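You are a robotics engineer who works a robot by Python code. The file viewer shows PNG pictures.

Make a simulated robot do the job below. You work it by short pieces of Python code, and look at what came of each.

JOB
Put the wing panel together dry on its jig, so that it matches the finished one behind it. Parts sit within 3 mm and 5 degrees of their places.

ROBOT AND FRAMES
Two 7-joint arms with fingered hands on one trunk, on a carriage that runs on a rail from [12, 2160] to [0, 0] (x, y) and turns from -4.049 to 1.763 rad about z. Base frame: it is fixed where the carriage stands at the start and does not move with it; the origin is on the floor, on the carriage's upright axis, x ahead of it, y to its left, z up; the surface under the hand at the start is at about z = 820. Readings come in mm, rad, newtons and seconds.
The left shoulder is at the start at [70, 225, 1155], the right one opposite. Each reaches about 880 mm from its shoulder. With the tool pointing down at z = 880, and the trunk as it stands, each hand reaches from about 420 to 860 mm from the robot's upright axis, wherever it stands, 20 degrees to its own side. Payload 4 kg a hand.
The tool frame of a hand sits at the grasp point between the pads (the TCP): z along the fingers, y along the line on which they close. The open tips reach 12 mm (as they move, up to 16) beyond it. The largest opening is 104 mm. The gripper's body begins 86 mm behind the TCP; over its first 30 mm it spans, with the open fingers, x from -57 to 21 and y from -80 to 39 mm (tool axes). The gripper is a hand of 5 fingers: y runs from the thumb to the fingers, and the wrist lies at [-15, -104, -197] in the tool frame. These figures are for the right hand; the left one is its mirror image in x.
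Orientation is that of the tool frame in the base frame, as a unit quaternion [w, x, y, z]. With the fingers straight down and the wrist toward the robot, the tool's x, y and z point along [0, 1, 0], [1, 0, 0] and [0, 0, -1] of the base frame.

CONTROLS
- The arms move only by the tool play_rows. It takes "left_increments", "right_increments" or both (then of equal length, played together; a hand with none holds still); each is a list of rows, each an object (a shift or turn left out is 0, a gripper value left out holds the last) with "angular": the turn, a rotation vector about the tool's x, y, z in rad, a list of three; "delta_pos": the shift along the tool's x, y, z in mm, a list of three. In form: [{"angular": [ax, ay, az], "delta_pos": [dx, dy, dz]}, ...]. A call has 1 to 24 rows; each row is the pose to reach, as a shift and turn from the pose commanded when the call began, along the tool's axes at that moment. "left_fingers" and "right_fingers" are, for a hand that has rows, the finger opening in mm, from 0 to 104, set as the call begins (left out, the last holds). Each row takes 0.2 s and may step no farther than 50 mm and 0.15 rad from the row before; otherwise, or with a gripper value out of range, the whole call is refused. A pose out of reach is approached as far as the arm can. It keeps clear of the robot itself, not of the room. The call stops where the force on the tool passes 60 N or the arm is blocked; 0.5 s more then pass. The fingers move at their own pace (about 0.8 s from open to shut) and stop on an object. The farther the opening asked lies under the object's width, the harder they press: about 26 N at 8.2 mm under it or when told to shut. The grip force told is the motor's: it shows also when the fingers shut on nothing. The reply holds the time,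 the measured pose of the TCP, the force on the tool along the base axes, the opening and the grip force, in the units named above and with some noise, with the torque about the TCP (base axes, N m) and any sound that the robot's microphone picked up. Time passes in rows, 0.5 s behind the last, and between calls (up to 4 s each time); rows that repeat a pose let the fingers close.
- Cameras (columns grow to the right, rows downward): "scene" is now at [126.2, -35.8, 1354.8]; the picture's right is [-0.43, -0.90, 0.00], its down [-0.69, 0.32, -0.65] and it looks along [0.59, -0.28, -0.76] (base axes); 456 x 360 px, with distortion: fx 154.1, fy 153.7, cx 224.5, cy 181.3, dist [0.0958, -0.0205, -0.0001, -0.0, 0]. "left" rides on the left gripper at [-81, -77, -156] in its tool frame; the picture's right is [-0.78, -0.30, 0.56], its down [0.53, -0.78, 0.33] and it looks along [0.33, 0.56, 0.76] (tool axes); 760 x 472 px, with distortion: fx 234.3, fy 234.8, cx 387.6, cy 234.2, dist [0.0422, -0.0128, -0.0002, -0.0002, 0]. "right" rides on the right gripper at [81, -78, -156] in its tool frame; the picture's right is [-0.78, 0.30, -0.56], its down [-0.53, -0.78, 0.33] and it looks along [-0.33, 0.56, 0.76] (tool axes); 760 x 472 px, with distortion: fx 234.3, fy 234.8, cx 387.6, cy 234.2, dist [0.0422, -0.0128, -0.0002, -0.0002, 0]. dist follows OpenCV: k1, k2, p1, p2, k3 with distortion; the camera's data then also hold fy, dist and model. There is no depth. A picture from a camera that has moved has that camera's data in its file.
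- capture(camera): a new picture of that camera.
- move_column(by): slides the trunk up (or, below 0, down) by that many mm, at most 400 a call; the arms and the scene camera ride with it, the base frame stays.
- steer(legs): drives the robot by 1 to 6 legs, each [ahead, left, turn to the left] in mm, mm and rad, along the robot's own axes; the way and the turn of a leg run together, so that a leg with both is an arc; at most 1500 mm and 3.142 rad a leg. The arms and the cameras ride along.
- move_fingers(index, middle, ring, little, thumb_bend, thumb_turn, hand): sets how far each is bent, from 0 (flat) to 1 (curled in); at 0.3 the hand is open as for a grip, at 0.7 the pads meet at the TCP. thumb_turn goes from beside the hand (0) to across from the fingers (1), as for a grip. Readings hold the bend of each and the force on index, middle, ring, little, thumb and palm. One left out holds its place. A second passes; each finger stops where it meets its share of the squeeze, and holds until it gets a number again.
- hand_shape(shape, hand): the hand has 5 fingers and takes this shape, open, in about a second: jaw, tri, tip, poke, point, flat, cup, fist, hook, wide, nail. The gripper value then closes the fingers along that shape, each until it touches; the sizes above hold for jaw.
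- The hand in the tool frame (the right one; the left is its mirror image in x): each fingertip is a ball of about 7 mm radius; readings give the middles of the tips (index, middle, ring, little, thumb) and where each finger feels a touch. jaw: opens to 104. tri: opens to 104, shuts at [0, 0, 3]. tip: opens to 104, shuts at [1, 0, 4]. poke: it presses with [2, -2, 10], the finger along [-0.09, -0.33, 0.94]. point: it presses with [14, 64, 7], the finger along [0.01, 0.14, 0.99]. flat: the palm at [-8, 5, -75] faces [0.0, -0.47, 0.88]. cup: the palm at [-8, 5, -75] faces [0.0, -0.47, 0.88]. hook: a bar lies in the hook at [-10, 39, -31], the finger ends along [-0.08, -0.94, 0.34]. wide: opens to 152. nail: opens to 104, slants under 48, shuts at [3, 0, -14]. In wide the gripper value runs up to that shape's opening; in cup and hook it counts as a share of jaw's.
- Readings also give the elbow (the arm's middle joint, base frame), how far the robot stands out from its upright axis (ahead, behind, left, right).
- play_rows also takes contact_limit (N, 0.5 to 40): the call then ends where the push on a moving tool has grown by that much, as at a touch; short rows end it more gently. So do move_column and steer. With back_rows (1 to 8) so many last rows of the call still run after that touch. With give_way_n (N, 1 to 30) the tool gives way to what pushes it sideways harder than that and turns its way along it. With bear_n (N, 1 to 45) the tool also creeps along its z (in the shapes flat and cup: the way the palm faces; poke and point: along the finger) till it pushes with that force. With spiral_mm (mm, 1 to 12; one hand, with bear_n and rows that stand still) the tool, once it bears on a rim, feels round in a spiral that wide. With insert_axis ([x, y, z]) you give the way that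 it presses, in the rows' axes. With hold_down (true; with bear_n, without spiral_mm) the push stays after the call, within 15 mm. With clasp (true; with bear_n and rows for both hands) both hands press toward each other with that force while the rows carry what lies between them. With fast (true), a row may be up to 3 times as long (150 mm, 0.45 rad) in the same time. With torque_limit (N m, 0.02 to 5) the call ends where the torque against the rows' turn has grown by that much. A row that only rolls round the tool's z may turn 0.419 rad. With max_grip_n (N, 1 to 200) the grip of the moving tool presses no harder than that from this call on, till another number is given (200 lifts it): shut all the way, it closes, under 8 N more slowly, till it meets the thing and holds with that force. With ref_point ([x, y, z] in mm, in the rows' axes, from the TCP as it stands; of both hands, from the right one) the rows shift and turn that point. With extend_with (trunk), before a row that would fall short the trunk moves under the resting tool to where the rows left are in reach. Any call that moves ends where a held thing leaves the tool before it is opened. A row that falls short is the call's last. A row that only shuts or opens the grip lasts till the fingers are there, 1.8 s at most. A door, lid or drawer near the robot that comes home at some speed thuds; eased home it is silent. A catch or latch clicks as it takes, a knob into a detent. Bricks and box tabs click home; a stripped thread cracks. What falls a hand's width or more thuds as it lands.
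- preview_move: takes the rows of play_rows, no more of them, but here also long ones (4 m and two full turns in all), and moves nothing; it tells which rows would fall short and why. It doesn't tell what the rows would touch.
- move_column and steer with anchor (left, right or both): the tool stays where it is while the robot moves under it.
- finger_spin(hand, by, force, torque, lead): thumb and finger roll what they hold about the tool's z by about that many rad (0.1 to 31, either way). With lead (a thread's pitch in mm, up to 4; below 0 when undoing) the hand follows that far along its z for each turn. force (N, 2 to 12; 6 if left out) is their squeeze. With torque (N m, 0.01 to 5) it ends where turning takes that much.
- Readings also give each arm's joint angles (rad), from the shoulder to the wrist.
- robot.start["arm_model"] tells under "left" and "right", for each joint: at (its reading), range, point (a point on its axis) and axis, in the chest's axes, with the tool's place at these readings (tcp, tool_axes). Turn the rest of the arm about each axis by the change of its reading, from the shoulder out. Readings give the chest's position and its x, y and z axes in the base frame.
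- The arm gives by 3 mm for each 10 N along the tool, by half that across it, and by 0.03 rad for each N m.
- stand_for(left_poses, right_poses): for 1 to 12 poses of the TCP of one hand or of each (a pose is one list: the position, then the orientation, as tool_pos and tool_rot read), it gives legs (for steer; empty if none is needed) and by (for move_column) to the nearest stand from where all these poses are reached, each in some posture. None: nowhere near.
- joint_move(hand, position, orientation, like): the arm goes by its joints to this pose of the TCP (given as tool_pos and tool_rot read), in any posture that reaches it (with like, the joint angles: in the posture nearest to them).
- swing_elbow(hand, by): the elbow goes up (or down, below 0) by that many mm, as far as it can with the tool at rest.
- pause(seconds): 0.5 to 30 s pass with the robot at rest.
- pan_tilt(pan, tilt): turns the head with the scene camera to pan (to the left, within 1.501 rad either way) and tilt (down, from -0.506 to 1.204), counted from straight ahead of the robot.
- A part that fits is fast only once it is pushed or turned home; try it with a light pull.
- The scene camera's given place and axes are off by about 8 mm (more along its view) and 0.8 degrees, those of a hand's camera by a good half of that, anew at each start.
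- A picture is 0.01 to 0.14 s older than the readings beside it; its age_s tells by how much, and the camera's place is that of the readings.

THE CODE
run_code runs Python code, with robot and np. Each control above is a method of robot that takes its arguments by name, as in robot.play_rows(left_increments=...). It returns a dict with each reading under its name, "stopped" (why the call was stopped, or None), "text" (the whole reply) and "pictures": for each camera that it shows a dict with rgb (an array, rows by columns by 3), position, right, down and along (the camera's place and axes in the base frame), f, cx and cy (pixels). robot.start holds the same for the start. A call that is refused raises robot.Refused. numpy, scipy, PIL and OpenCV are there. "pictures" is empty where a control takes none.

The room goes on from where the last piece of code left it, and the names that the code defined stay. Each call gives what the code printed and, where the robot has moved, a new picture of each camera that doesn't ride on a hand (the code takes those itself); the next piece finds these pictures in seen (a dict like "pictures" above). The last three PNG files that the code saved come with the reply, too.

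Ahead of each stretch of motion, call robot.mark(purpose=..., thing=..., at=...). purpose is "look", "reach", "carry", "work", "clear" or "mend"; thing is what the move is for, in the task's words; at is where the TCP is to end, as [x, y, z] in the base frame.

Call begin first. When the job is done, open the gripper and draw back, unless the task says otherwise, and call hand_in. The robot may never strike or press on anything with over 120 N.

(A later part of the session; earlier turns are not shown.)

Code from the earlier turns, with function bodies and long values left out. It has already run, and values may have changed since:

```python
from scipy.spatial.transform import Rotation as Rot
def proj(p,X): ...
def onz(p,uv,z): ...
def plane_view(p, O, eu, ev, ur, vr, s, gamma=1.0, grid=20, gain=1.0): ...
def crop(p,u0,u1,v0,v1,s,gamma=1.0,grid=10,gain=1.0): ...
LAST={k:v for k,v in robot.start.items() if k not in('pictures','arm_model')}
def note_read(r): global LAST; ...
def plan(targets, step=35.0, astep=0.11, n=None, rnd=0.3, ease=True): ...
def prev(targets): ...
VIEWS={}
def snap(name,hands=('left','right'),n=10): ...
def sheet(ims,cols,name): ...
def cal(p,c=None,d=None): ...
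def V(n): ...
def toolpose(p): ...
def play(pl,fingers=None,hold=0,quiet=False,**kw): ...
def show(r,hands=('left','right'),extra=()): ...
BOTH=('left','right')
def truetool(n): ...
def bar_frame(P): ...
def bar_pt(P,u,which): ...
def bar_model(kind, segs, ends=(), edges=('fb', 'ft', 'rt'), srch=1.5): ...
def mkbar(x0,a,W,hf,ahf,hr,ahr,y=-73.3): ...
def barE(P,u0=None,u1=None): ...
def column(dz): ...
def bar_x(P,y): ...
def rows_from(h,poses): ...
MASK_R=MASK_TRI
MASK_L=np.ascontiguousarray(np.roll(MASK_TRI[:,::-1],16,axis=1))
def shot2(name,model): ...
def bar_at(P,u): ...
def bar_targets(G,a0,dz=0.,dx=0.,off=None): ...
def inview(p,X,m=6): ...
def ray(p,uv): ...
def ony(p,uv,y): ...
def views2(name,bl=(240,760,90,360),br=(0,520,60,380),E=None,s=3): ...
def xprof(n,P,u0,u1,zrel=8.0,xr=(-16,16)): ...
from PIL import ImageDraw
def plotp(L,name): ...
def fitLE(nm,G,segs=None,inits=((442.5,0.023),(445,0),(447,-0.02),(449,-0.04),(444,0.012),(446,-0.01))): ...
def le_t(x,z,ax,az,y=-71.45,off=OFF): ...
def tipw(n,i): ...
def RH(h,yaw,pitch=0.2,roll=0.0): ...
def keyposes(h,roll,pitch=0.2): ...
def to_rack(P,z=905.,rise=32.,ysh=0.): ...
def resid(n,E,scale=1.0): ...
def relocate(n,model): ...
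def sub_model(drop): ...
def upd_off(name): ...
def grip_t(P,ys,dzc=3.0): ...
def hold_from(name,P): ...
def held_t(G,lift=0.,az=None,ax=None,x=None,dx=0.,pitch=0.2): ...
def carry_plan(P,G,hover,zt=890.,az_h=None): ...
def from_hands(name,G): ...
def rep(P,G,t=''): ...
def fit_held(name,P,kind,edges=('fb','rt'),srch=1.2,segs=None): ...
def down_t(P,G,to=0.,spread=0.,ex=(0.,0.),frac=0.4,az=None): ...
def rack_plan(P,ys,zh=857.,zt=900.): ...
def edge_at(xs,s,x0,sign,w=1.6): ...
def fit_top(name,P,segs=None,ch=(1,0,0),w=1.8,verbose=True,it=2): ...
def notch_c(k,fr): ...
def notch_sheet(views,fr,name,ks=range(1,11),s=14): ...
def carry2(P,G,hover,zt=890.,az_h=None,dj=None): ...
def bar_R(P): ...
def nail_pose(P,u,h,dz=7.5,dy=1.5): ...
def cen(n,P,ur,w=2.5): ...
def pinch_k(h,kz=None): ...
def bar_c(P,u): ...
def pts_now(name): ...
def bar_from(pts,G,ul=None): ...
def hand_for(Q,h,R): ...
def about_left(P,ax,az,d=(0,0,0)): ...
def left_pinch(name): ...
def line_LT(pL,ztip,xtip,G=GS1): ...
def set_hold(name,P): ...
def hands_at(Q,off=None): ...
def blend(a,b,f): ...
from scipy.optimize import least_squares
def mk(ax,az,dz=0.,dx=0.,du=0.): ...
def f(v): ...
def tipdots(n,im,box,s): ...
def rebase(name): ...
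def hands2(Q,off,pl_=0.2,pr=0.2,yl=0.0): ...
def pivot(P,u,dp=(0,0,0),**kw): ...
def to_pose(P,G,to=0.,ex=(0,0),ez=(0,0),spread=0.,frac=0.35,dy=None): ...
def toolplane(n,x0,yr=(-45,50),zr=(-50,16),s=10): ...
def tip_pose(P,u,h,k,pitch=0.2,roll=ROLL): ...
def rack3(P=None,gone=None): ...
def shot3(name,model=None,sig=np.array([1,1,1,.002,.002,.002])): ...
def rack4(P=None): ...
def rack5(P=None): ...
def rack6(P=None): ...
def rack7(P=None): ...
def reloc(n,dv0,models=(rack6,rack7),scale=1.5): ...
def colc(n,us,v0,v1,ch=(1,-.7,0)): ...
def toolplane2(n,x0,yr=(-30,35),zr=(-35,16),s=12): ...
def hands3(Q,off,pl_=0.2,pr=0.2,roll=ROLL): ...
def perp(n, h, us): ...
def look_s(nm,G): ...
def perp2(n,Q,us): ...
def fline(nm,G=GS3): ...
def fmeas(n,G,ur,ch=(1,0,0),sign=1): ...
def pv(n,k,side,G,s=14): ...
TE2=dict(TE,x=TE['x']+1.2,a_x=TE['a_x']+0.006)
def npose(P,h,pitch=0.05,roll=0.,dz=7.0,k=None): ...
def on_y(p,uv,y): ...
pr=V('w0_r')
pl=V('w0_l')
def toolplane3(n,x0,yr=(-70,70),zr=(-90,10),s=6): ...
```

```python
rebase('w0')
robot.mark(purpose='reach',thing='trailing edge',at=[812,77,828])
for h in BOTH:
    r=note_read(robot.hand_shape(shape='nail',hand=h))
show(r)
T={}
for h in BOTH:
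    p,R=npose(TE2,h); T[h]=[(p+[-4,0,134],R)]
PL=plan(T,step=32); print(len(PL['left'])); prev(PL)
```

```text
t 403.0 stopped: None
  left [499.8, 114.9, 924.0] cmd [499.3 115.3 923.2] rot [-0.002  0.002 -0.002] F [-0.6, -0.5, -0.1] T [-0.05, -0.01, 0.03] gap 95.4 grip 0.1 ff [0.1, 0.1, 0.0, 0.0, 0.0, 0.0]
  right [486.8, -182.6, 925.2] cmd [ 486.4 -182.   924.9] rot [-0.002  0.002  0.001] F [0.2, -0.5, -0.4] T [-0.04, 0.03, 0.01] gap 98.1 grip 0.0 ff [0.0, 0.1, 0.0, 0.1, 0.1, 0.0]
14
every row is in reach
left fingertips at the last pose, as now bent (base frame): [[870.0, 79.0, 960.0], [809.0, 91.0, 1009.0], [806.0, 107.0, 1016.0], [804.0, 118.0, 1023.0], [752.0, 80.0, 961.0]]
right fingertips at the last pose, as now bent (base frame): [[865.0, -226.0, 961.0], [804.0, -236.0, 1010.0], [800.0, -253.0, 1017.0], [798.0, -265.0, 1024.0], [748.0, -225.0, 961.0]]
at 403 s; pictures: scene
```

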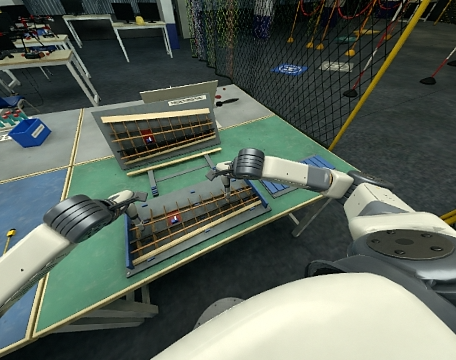

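```python
r=play(PL,fingers={'left':31,'right':31})
shot3('w1',rack5); views2('w1',bl=(240,760,20,380),br=(0,560,20,380))
print(LAST['left_fingertips'],LAST['right_fingertips'],LAST['left_joint angles'],LAST['right_joint angles'],LAST['chest position'])
```

```text
t 408.4 stopped: None
  left [813.2, 80.6, 963.0] cmd [810.4  78.8 962.2] rot [ 0.003  0.007 -0.001] F [0.3, -0.1, 0.1] T [0.04, 0.01, 0.02] gap 31.7 grip 0.1 ff [0.0, 0.0, 0.0, 0.0, 0.0, 0.0]
  right [806.3, -226.9, 961.9] cmd [ 806.5 -225.2  962.2] rot [-0.003  0.002  0.002] F [-0.8, 0.3, -0.3] T [-0.01, 0.02, 0.02] gap 32.2 grip 0.2 ff [0.0, 0.1, 0.0, 0.0, 0.0, 0.1]
w1 left cam in tool [ -81.5  -80.5 -153.3] cam-cmd [ -80.1  -76.8 -154.5] [0.6762 0.6637 2.5039]
w1 right cam in tool [  82.5  -76.  -155.9] cam-cmd [  81.2  -76.  -155.5] [ 0.6766 -0.6657 -2.5055]
w1_l dv [-11.8 -14.8  12.7] [ 54.3 -45.8 -11.6] tool [821.4   83.47 956.24] -cmd [10.98  4.65 -5.95] -meas [ 8.2   2.87 -6.76] edges 14 med 0.24
w1_r dv [ 0.8 -3.1 -5.6] [ 0.   0.5 -2.2] tool [ 807.6  -223.21  967.75] -cmd [1.11 2.03 5.56] -meas [1.3  3.69 5.85] edges 12 med 0.09
[[-2.4, 22.9, -13.5], [8.6, -3.7, -46.8], [26.1, -7.0, -55.5], [35.8, -8.8, -61.4], [-0.9, -23.7, -14.8]] [[1.5, 23.7, -12.9], [-7.6, -4.7, -46.6], [-24.5, -7.5, -55.1], [-35.5, -8.0, -61.7], [2.0, -23.5, -14.9]] [1.377, -0.002, -0.939, 0.471, 0.712, -1.052, 0.424] [1.304, 0.309, -0.895, 0.698, -2.33, 1.096, -2.838] [1.4, -0.3, 1196.2]
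at 408 s; pictures: scene, a.png, b.png
```

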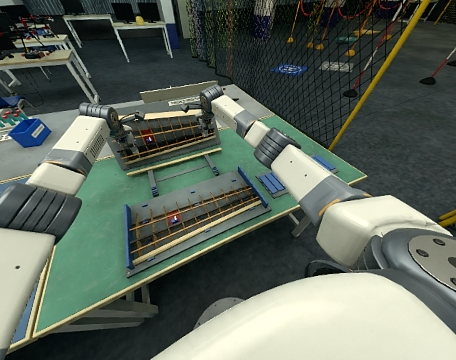

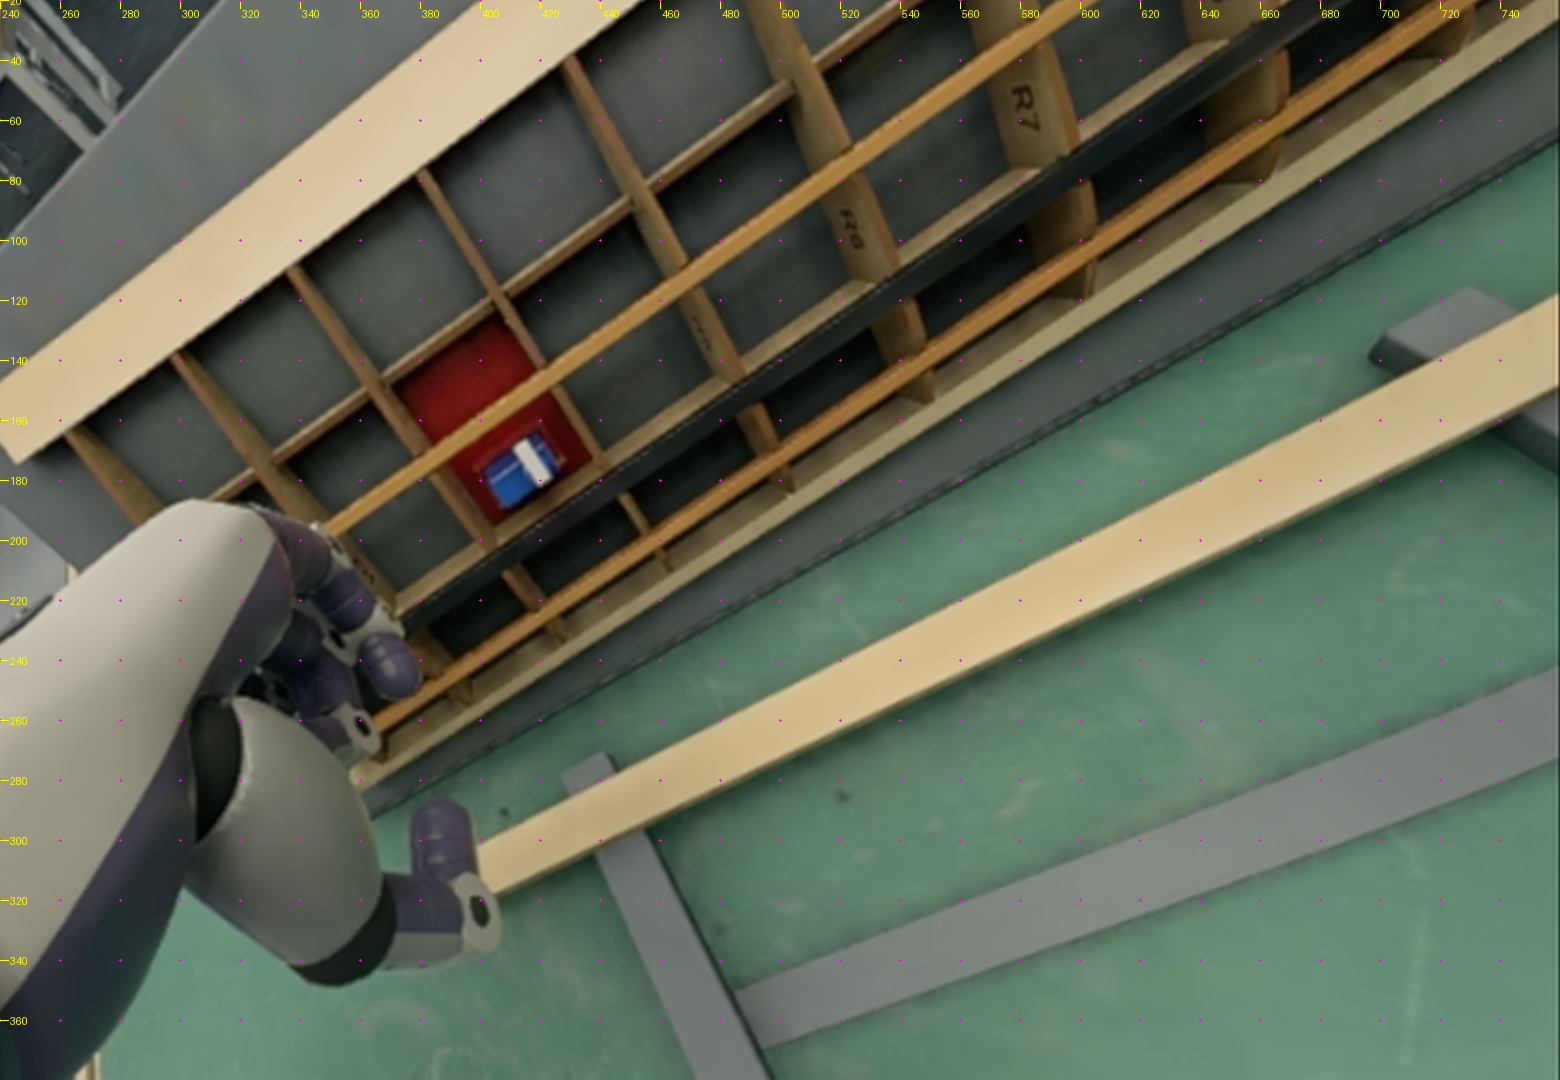

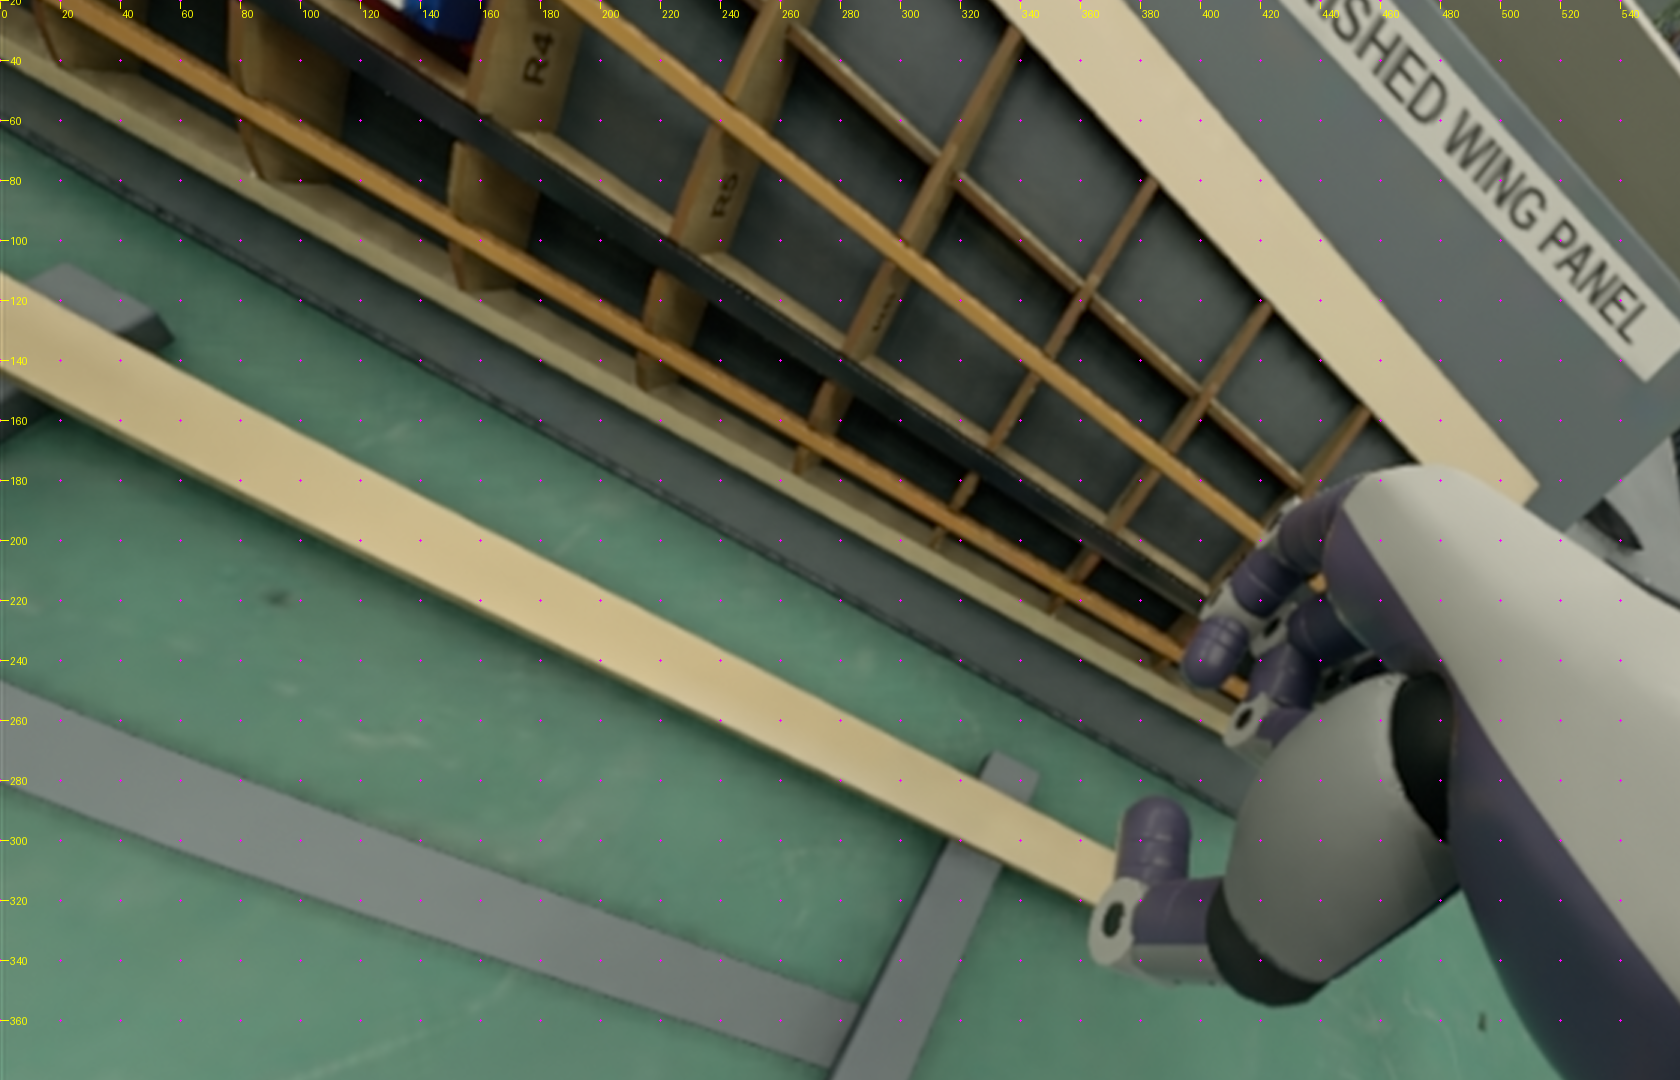

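```python
for s in 'lr': VIEWS['w1_'+s]['dv']=np.zeros(6)
E=rack6(); E.update({'te'+k:v for k,v in barE(TE2).items()})
views2('w1',bl=(240,760,80,472),br=(0,560,80,472),E=E)
print(list(rack6()))
```

```text
['LE_r_o', 'LE_r_p', 'LE_r_m', 'LE_m_o', 'LE_m_p', 'LE_m_m', 'LE_t_o', 'LE_t_p', 'LE_t_m', 'Fa_r_o', 'Fa_r_p', 'Fa_r_m', 'Fb_r_o', 'Fb_r_p', 'Fb_r_m', 'Fa_m_o', 'Fa_m_p', 'Fa_m_m', 'Fb_m_o', 'Fb_m_p', 'Fb_m_m', 'Fa_t_o', 'Fa_t_p', 'Fa_t_m', 'Fb_t_o', 'Fb_t_p', 'Fb_t_m', 'Ra_r_o', 'Ra_r_p', 'Ra_r_m', 'Rb_r_o', 'Rb_r_p', 'Rb_r_m', 'Ra_m_o', 'Ra_m_p', 'Ra_m_m', 'Rb_m_o', 'Rb_m_p', 'Rb_m_m', 'Ra_t_o', 'Ra_t_p', 'Ra_t_m', 'Rb_t_o', 'Rb_t_p', 'Rb_t_m', 'TE_r_o', 'TE_r_p', 'TE_r_m', 'TE_m_o', 'TE_m_p', 'TE_m_m', 'TE_t_o', 'TE_t_p', 'TE_t_m', 'back', 'wl_bot', 'wl_ch', 'wl_out', 'wl_end', 'wr_bot', 'wr_ch', 'wr_out', 'wr_end', 'bar110', 'bar111', 'bar112', 'bar1-10', 'bar1-11', 'bar1-12', 'bar210', 'bar211', 'bar212', 'bar2-10', 'bar2-11', 'bar2-12', 'cm_far0', 'cm_near0', 'cm_far1', 'cm_near1', 'cm_far2', 'cm_near2']
at 408 s; pictures: a.png, b.png
```

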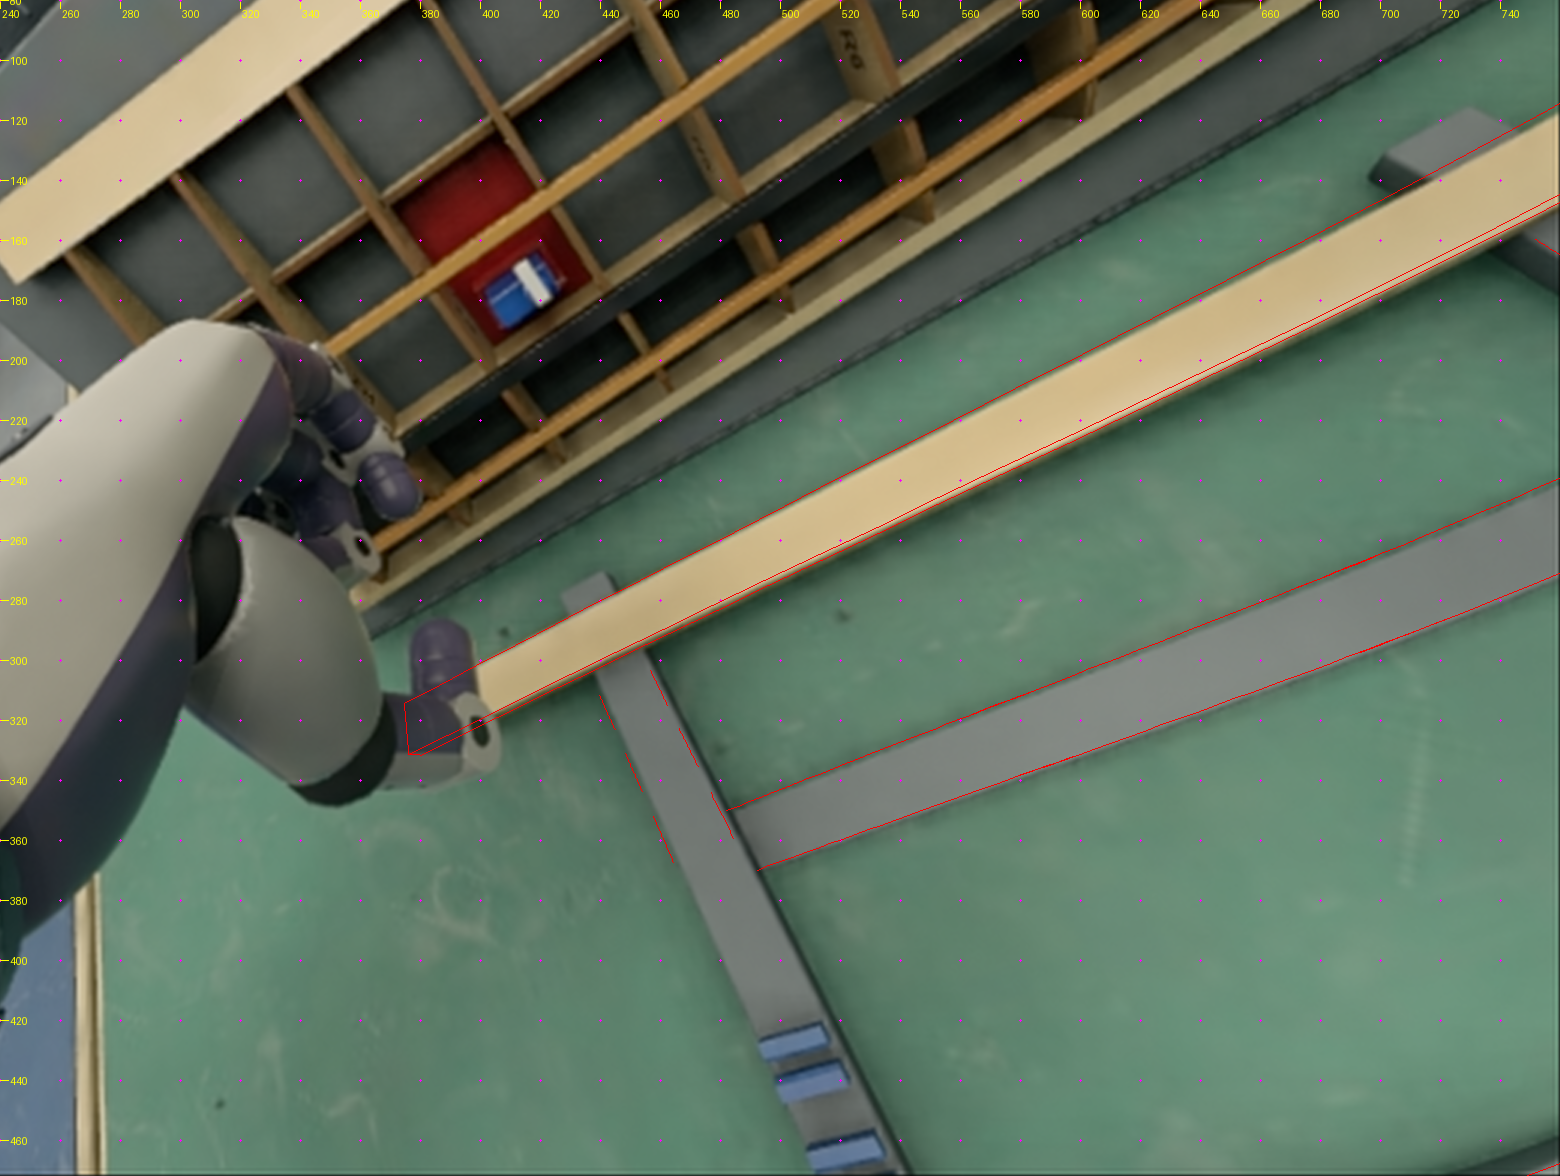

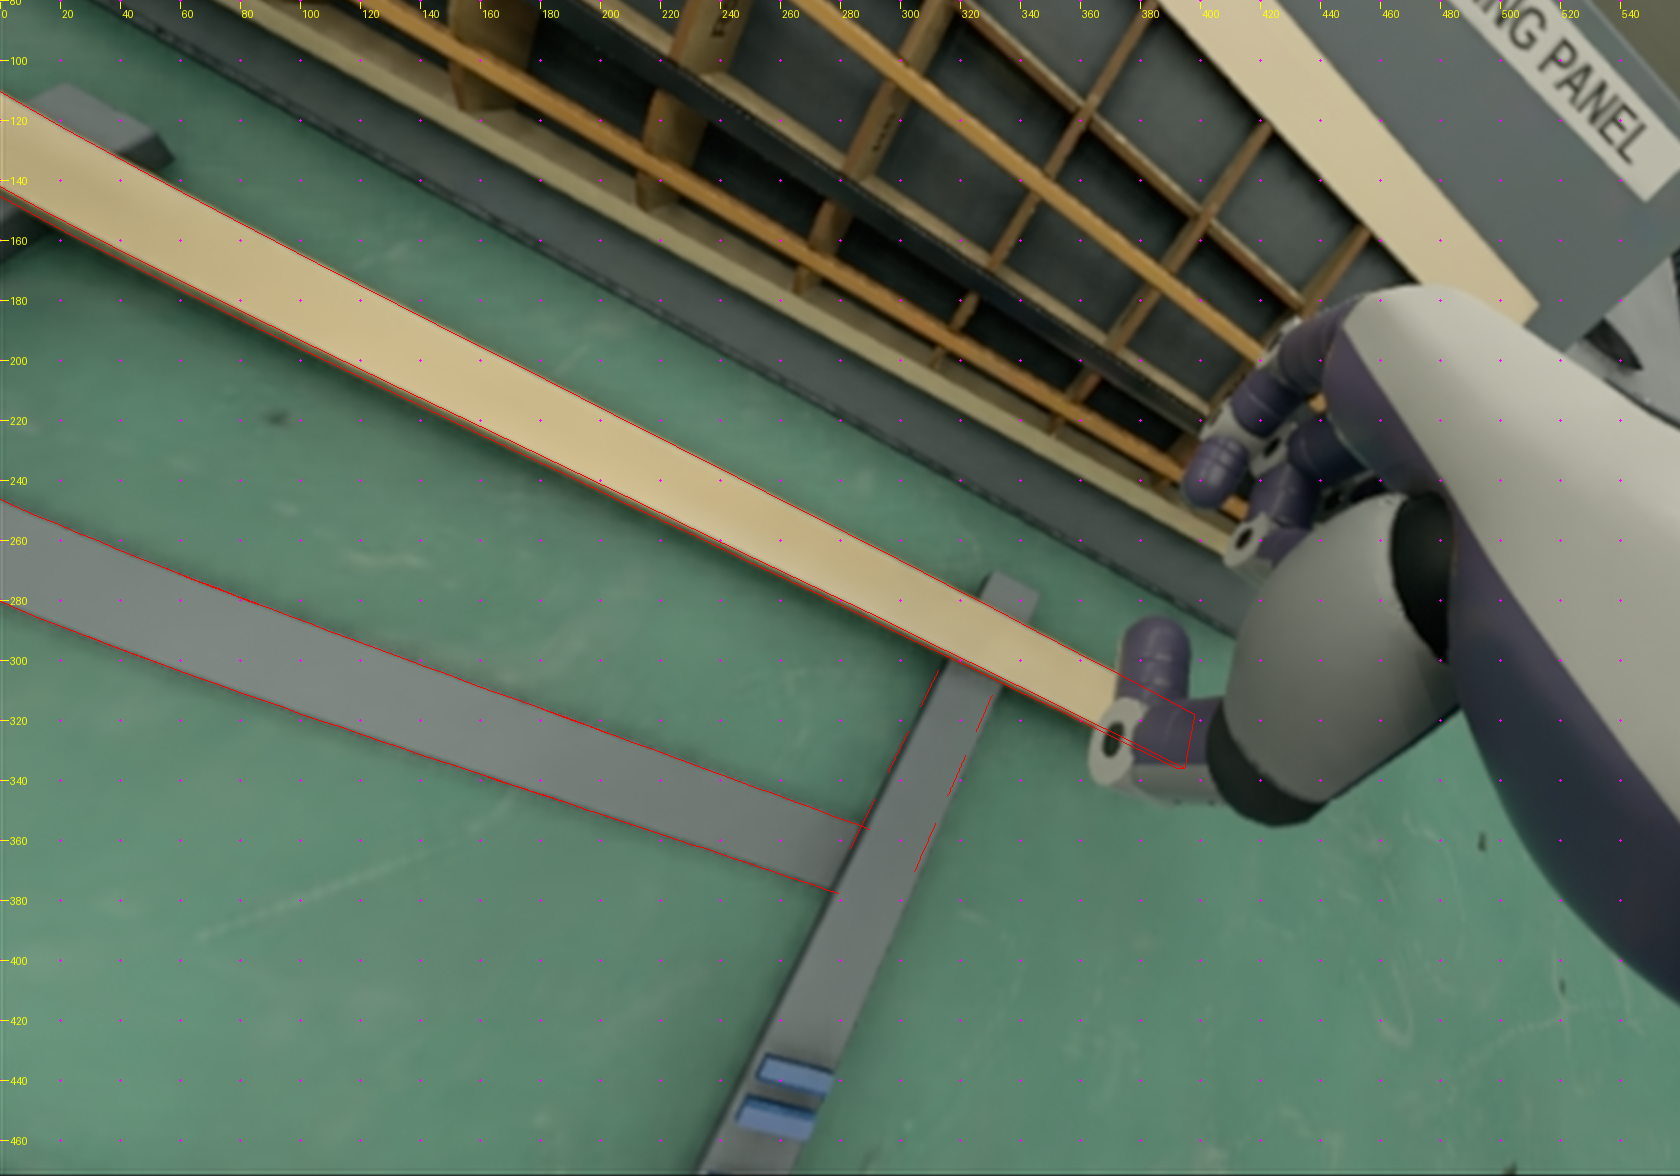

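```python
for s in 'lr': reloc('w1_'+s,np.zeros(6),models=(rack6,rack6),scale=2.0)
# cross-section pictures at the hands' stations
def xsec(n,y,xr=(840,920),zr=(930,820),s=6,g=0.7):
    im=plane_view(V(n),[0,y,0],[1,0,0],[0,0,1],xr,zr,s,gamma=g,grid=10); ImageDraw.Draw(im).text((40,im.height-14),f'{n} y={y}',fill=(255,255,255)); return im
cands=[(n,V(n)['position'].round(0)) for n in VIEWS if n.endswith('_l') and VIEWS[n]['position'][0]>640]
print(cands)
sheet([xsec('w0_l',103.7),xsec('w1_l',103.7),xsec('w0_r',103.7),xsec('w1_r',53.7),xsec('w0_l',53.7),xsec('w0_r',53.7)],3,'a.png')
```

```text
w1_l dv [-1.7 -2.7 -1.9] [ 4.5  2.3 -1.9] tool [811.97  80.18 964.18] -meas [-1.23 -0.42  1.18] {'bar110': -0.2, 'bar111': -0.0, 'bar112': 0.0, 'bar1-10': -0.1, 'bar1-11': -0.1, 'bar1-12': -0.1, 'bar212': -0.2, 'cm_far0': -0.3, 'cm_near0': -0.3, 'cm_far1': -0.3, 'cm_near1': -0.3, 'cm_far2': -0.3, 'cm_near2': -0.3}
w1_l dv [-1.7 -2.7 -1.9] [ 4.5  2.3 -1.9] tool [811.97  80.18 964.18] -meas [-1.23 -0.42  1.18] {'bar110': -0.1, 'bar111': -0.0, 'bar112': 0.0, 'bar1-10': -0.1, 'bar1-11': -0.1, 'bar1-12': -0.1, 'bar212': -0.2, 'cm_far0': -0.3, 'cm_near0': -0.3, 'cm_far1': -0.3, 'cm_near1': -0.3, 'cm_far2': -0.3, 'cm_near2': -0.2}
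w1_r dv [ 0.8 -3.1 -5.6] [ 0.   0.4 -2.2] tool [ 807.6  -223.21  967.75] -meas [1.3  3.69 5.85] {'bar210': 0.1, 'bar211': 0.0, 'bar212': 0.0, 'bar2-10': 0.0, 'bar2-11': 0.0, 'bar2-12': 0.1, 'cm_far0': -0.2, 'cm_near0': -0.2, 'cm_far1': -0.1, 'cm_near1': -0.1, 'cm_far2': 0.0, 'cm_near2': -0.1}
w1_r dv [ 0.8 -3.1 -5.6] [ 0.   0.5 -2.2] tool [ 807.6  -223.21  967.75] -meas [1.3  3.69 5.85] {'bar210': 0.1, 'bar211': 0.0, 'bar212': 0.1, 'bar2-10': 0.0, 'bar2-11': 0.0, 'bar2-12': 0.1, 'cm_far0': -0.2, 'cm_near0': -0.2, 'cm_far1': -0.1, 'cm_near1': -0.1, 'cm_far2': -0.0, 'cm_near2': -0.1}
[('p1_l', array([ 642.,   75., 1038.])), ('w1_l', array([ 730.,    4., 1130.])), ('p0_l', array([ 644.,   75., 1039.])), ('tmp_l', array([ 643.,   76., 1036.])), ('p2_l', array([ 642.,   77., 1015.])), ('p3_l', array([ 641.,   78., 1017.])), ('p4_l', array([ 641.,   77., 1017.])), ('q0_l', array([ 670.,   76., 1032.])), ('q1_l', array([ 671.,   77., 1017.])), ('q2_l', array([ 670.,   78., 1018.])), ('y0_l', array([ 679.,   78., 1023.])), ('y1_l', array([ 681.,   76., 1006.])), ('y2_l', array([ 682.,   76., 1009.])), ('y3_l', array([ 681.,   75., 1008.])), ('y4_l', array([ 680.,   75., 1008.])), ('y5_l', array([ 680.,   75., 1008.])), ('y6_l', array([ 680.,   75., 1008.])), ('y7_l', array([ 680.,   75., 1008.])), ('y8_l', array([ 680.,   75., 1008.]))]
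at 408 s; pictures: a.png
```

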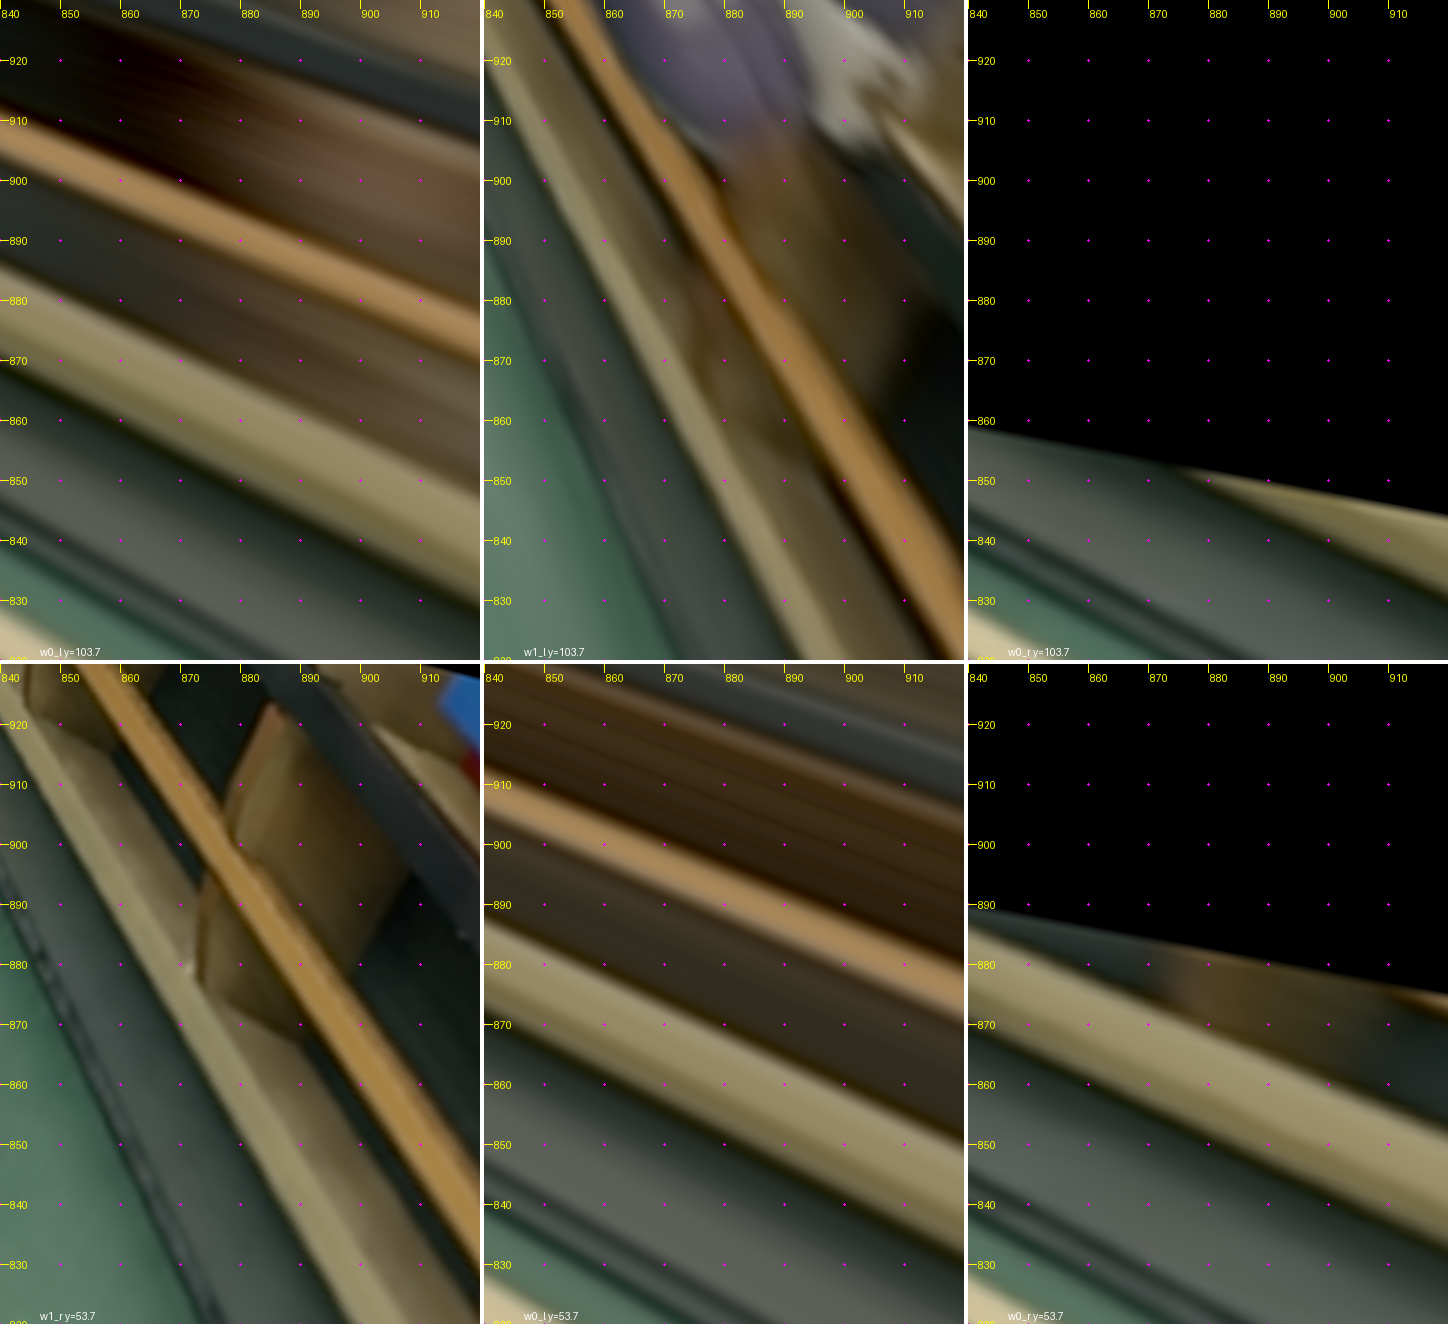

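```python
L=[(n,p['tips'][0]) for n,p in VIEWS.items() if n.endswith('_l') and 'tips' in p]
seen_=[]
for n,t in L:
    if all(np.linalg.norm(t-s)>3.5 for _,s in seen_): seen_.append((n,t))
print(seen_)
ims=[]
for n,t in seen_[:12]:
    im=crop(VIEWS[n],320,400,140,280,5.5,gamma=0.7,grid=10); ImageDraw.Draw(im).text((40,im.height-14),n,fill=(255,255,255)); ims.append(im)
sheet(ims[:8],4,'a.png')
if len(ims)>8: sheet(ims[8:],4,'b.png')
```

```text
[('s_l', array([-6.2, 58. ,  3.2])), ('h1_l', array([ -2.4,  21.8, -13.4])), ('h2_l', array([ -3.6,  17. , -14.2])), ('g2_l', array([ -3.7,   6. , -14. ])), ('p1_l', array([-0.1, 14.6,  4.4])), ('w2_l', array([-2. ,  5.6,  3.9])), ('e5_l', array([-0.9, 10. ,  2.8])), ('z2_l', array([-0.4, 18.9,  4. ]))]
at 408 s; pictures: a.png
```

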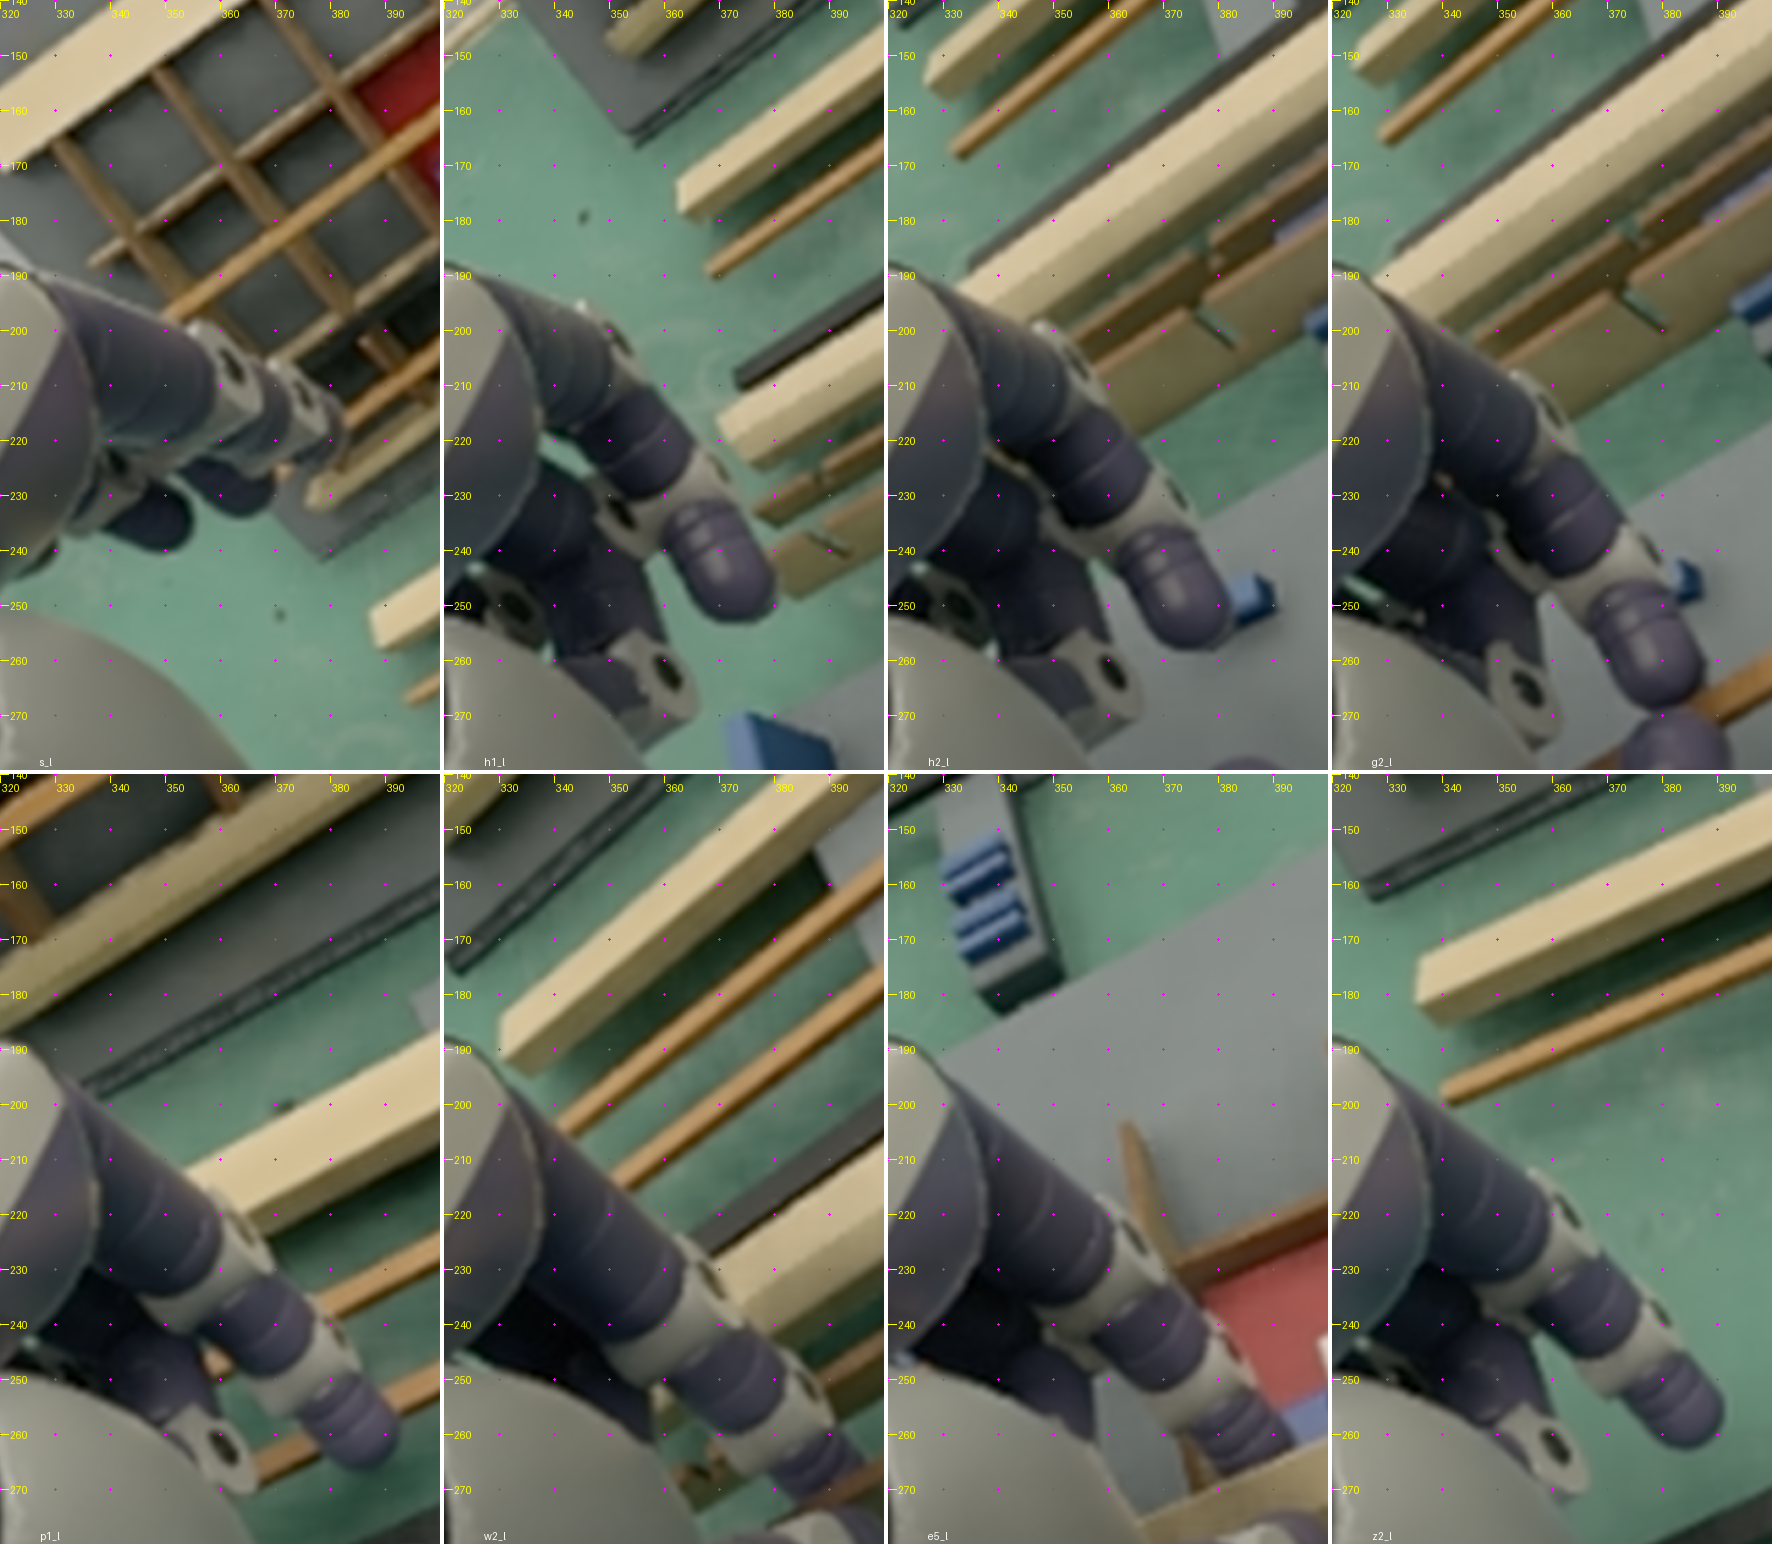

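```python
FO={'h1_l':((351.5,201.5),(369.8,225.3)),'h2_l':((354.2,205.7),(372.5,229.5)),'g2_l':((360,214.7),(377.7,238.5)),'p1_l':((364.2,222.5),(381,241)),'w2_l':((368,231.5),(386,252.5)),'z2_l':((362.3,219),(378.8,237.5)),'s_l':((362,206.5),(375.3,212.5))}
def camtool(n):
    p=cal(VIEWS[n],None,np.zeros(6)); t,R=toolpose(VIEWS[n]); q=dict(p); q['position']=R.T@(p['position']-t)
    for k in('right','down','along'): q[k]=R.T@p[k]
    return q
CT={n:camtool(n) for n in FO}
def fing(x,i,n):
    M=x[:3]; Rm=Rot.from_rotvec([0,x[3],x[4]]).as_matrix()
    if n=='s_l': Rm=Rm@Rot.from_rotvec(np.array([0,-0.47,0.88])*x[10]).as_matrix()
    a=Rm[:,0]; th=x[11+3*i:14+3*i]; P=[M]
    for l,t in zip(x[5:8],th): P.append(P[-1]+l*(Rm[:,1]*np.sin(t)+Rm[:,2]*np.cos(t)))
    return P,a
def ff(x):
    r=[]
    for i,(n,(u1,u2)) in enumerate(FO.items()):
        P,a=fing(x,i,n); r+=list((proj(CT[n],P[1]-a*x[8])-u1)/0.5)+list((proj(CT[n],P[2]-a*x[9])-u2)/0.5)+list((P[3]-VIEWS[n]['tips'][0])/0.7)
    r+=[(x[0]+12)/4,(x[1]-28)/6,(x[2]+70)/12,(x[5]-42)/6,(x[6]-25)/5,(x[7]-19)/4,(x[8]-7.5)/1,(x[9]-7)/1,x[10]/0.2]
    return np.array(r)
for th0 in ([0.3,-0.6,-1.3],[0.1,-0.4,-0.9]):
    x0=np.r_[-12,28,-70,0.1,0,42,25,19,7.5,7,0,th0*3,[0,-0.4,-0.6]*3,[0.5,0.2,0]]
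    s=least_squares(ff,x0); print(s.cost,s.x[:11].round(2))
    C=np.linalg.inv(s.jac.T@s.jac)
    for i,n in enumerate(FO):
        P,a=fing(s.x,i,n); g=np.array([(fing(s.x+1e-4*e,i,n)[0][1][1]-P[1][1])/1e-4 for e in np.eye(len(s.x))])
        print(n,[p.round(1) for p in P[1:]],s.x[11+3*i:14+3*i].round(2),'sd PIPy',np.sqrt(g@C@g).round(1))
```

```text
2.95203088535964 [-10.5   29.52 -74.51   0.15  -0.12  41.3   25.02  16.62   7.47   7.02   0.17]
h1_l [array([ -2.7,  51.2, -40.2]), array([ -1.5,  36.8, -19.8]), array([ -2.4,  21.5, -13.3])] [ 0.57 -0.61 -1.17] sd PIPy 1.0
h2_l [array([ -2.9,  47.6, -38.2]), array([ -1.7,  32.8, -18. ]), array([ -3.1,  16.7, -14.2])] [ 0.47 -0.63 -1.35] sd PIPy 0.9
g2_l [array([ -3.4,  39.1, -35. ]), array([ -2.6,  22.8, -16. ]), array([ -4.3,   6.4, -13.9])] [ 0.25 -0.71 -1.45] sd PIPy 0.9
p1_l [array([ -4.3,  30.7, -33.7]), array([-1.6, 23.4, -9.9]), array([-0.6, 14.8,  4.3])] [ 0.04 -0.29 -0.54] sd PIPy 1.1
w2_l [array([ -5.7,  20.4, -34.5]), array([ -3.6,   9.8, -12. ]), array([-1.8,  5.5,  4. ])] [-0.22 -0.43 -0.25] sd PIPy 1.5
z2_l [array([ -3.9,  34.5, -34.1]), array([ -1.2,  27.5, -10.2]), array([-0.1, 18.9,  3.9])] [ 0.13 -0.28 -0.54] sd PIPy 1.1
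s_l [array([ -8.4,  44.3, -36. ]), array([ -7. ,  51.9, -12.2]), array([-6.2, 58. ,  3.2])] [0.37 0.31 0.38] sd PIPy 1.0
2.9520308854361517 [-10.5   29.52 -74.51   0.15  -0.12  41.3   25.02  16.62   7.47   7.02   0.17]
h1_l [array([ -2.7,  51.2, -40.2]), array([ -1.5,  36.8, -19.8]), array([ -2.4,  21.5, -13.3])] [ 0.57 -0.61 -1.17] sd PIPy 1.0
h2_l [array([ -2.9,  47.6, -38.2]), array([ -1.7,  32.8, -18. ]), array([ -3.1,  16.7, -14.2])] [ 0.47 -0.63 -1.35] sd PIPy 0.9
g2_l [array([ -3.4,  39.1, -35. ]), array([ -2.6,  22.8, -16. ]), array([ -4.3,   6.4, -13.9])] [ 0.25 -0.71 -1.45] sd PIPy 0.9
p1_l [array([ -4.3,  30.7, -33.7]), array([-1.6, 23.4, -9.9]), array([-0.6, 14.8,  4.3])] [ 0.04 -0.29 -0.54] sd PIPy 1.1
w2_l [array([ -5.7,  20.4, -34.5]), array([ -3.6,   9.8, -12. ]), array([-1.8,  5.5,  4. ])] [-0.22 -0.43 -0.25] sd PIPy 1.5
z2_l [array([ -3.9,  34.5, -34.1]), array([ -1.2,  27.5, -10.2]), array([-0.1, 18.9,  3.9])] [ 0.13 -0.28 -0.54] sd PIPy 1.1
s_l [array([ -8.4,  44.3, -36. ]), array([ -7. ,  51.9, -12.2]), array([-6.2, 58. ,  3.2])] [0.37 0.31 0.38] sd PIPy 1.0
at 408 s; pictures: none, as the robot has not moved
```

```python
column(-102)
snap('v0',BOTH); VIEWS['v0_r']['free']=MASK_R; VIEWS['v0_l']['free']=MASK_L
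for s in 'lr': reloc('v0_'+s,np.array([0,-1.5,-1.8,0.003,0,0]),models=(rack6,rack6),scale=2.0)
E=rack6(); E.update({'te'+k:v for k,v in barE(TE2).items()})
views2('v0',bl=(240,760,100,440),br=(0,560,100,440),E=E)
```

```text
t 410.2 stopped: None
  left [811.9, 79.8, 862.6] cmd [810.4  78.8 860.2] rot [ 0.005  0.005 -0.001] F [-0.1, 0.2, 0.1] T [0.02, -0.01, -0.02] gap 31.7 grip 0.1 ff [0.0, 0.1, 0.0, 0.0, 0.0, 0.0]
  right [806.5, -226.8, 861.8] cmd [ 806.5 -225.2  860.2] rot [-0.008  0.003 -0.001] F [-0.3, 0.4, -0.8] T [-0.04, 0.0, -0.01] gap 32.5 grip 0.0 ff [0.1, 0.0, 0.0, 0.1, 0.0, 0.0]
[-0.5, -0.2, 1091.3]
v0 left cam in tool [ -80.7  -78.1 -155.9] cam-cmd [ -80.4  -75.9 -158.4] [0.6787 0.665  2.506 ]
v0 right cam in tool [  81.6  -77.6 -155.2] cam-cmd [  81.4  -76.9 -156.5] [ 0.6787 -0.6679 -2.5052]
v0_l dv [-1.6 -0.3 -2.6] [-0.6 -1.8 -0.6] tool [811.22  80.22 865.58] -meas [-0.68  0.42  2.98] {'bar110': 0.0, 'bar111': 0.0, 'bar112': 0.1, 'bar1-10': 0.0, 'bar1-11': 0.0, 'bar1-12': -0.0, 'cm_far1': -0.1, 'cm_near1': -0.1, 'cm_far2': -0.1, 'cm_near2': -0.1}
v0_l dv [-1.6 -0.3 -2.6] [-0.6 -1.8 -0.6] tool [811.22  80.22 865.58] -meas [-0.68  0.42  2.98] {'bar110': 0.0, 'bar111': 0.0, 'bar112': 0.1, 'bar1-10': 0.0, 'bar1-11': 0.0, 'bar1-12': -0.0, 'cm_far1': -0.1, 'cm_near1': -0.1, 'cm_far2': -0.1, 'cm_near2': -0.1}
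v0_r dv [ 0.5 -1.2 -3.4] [1.4 0.3 0. ] tool [ 806.39 -224.88  864.4 ] -meas [-0.11  1.92  2.6 ] {'bar210': -0.0, 'bar211': 0.0, 'bar212': 0.0, 'bar2-10': -0.2, 'bar2-11': 0.0, 'bar2-12': 0.2, 'cm_far0': -0.1, 'cm_near0': -0.1, 'cm_far1': -0.0, 'cm_near1': 0.0}
v0_r dv [ 0.5 -1.2 -3.4] [1.4 0.3 0. ] tool [ 806.39 -224.88  864.4 ] -meas [-0.11  1.92  2.6 ] {'bar210': -0.0, 'bar211': 0.0, 'bar212': 0.0, 'bar2-10': -0.2, 'bar2-11': 0.0, 'bar2-12': 0.2, 'cm_far0': -0.1, 'cm_near0': -0.1, 'cm_far1': -0.0, 'cm_near1': 0.0}
at 410 s; pictures: scene, a.png, b.png
```

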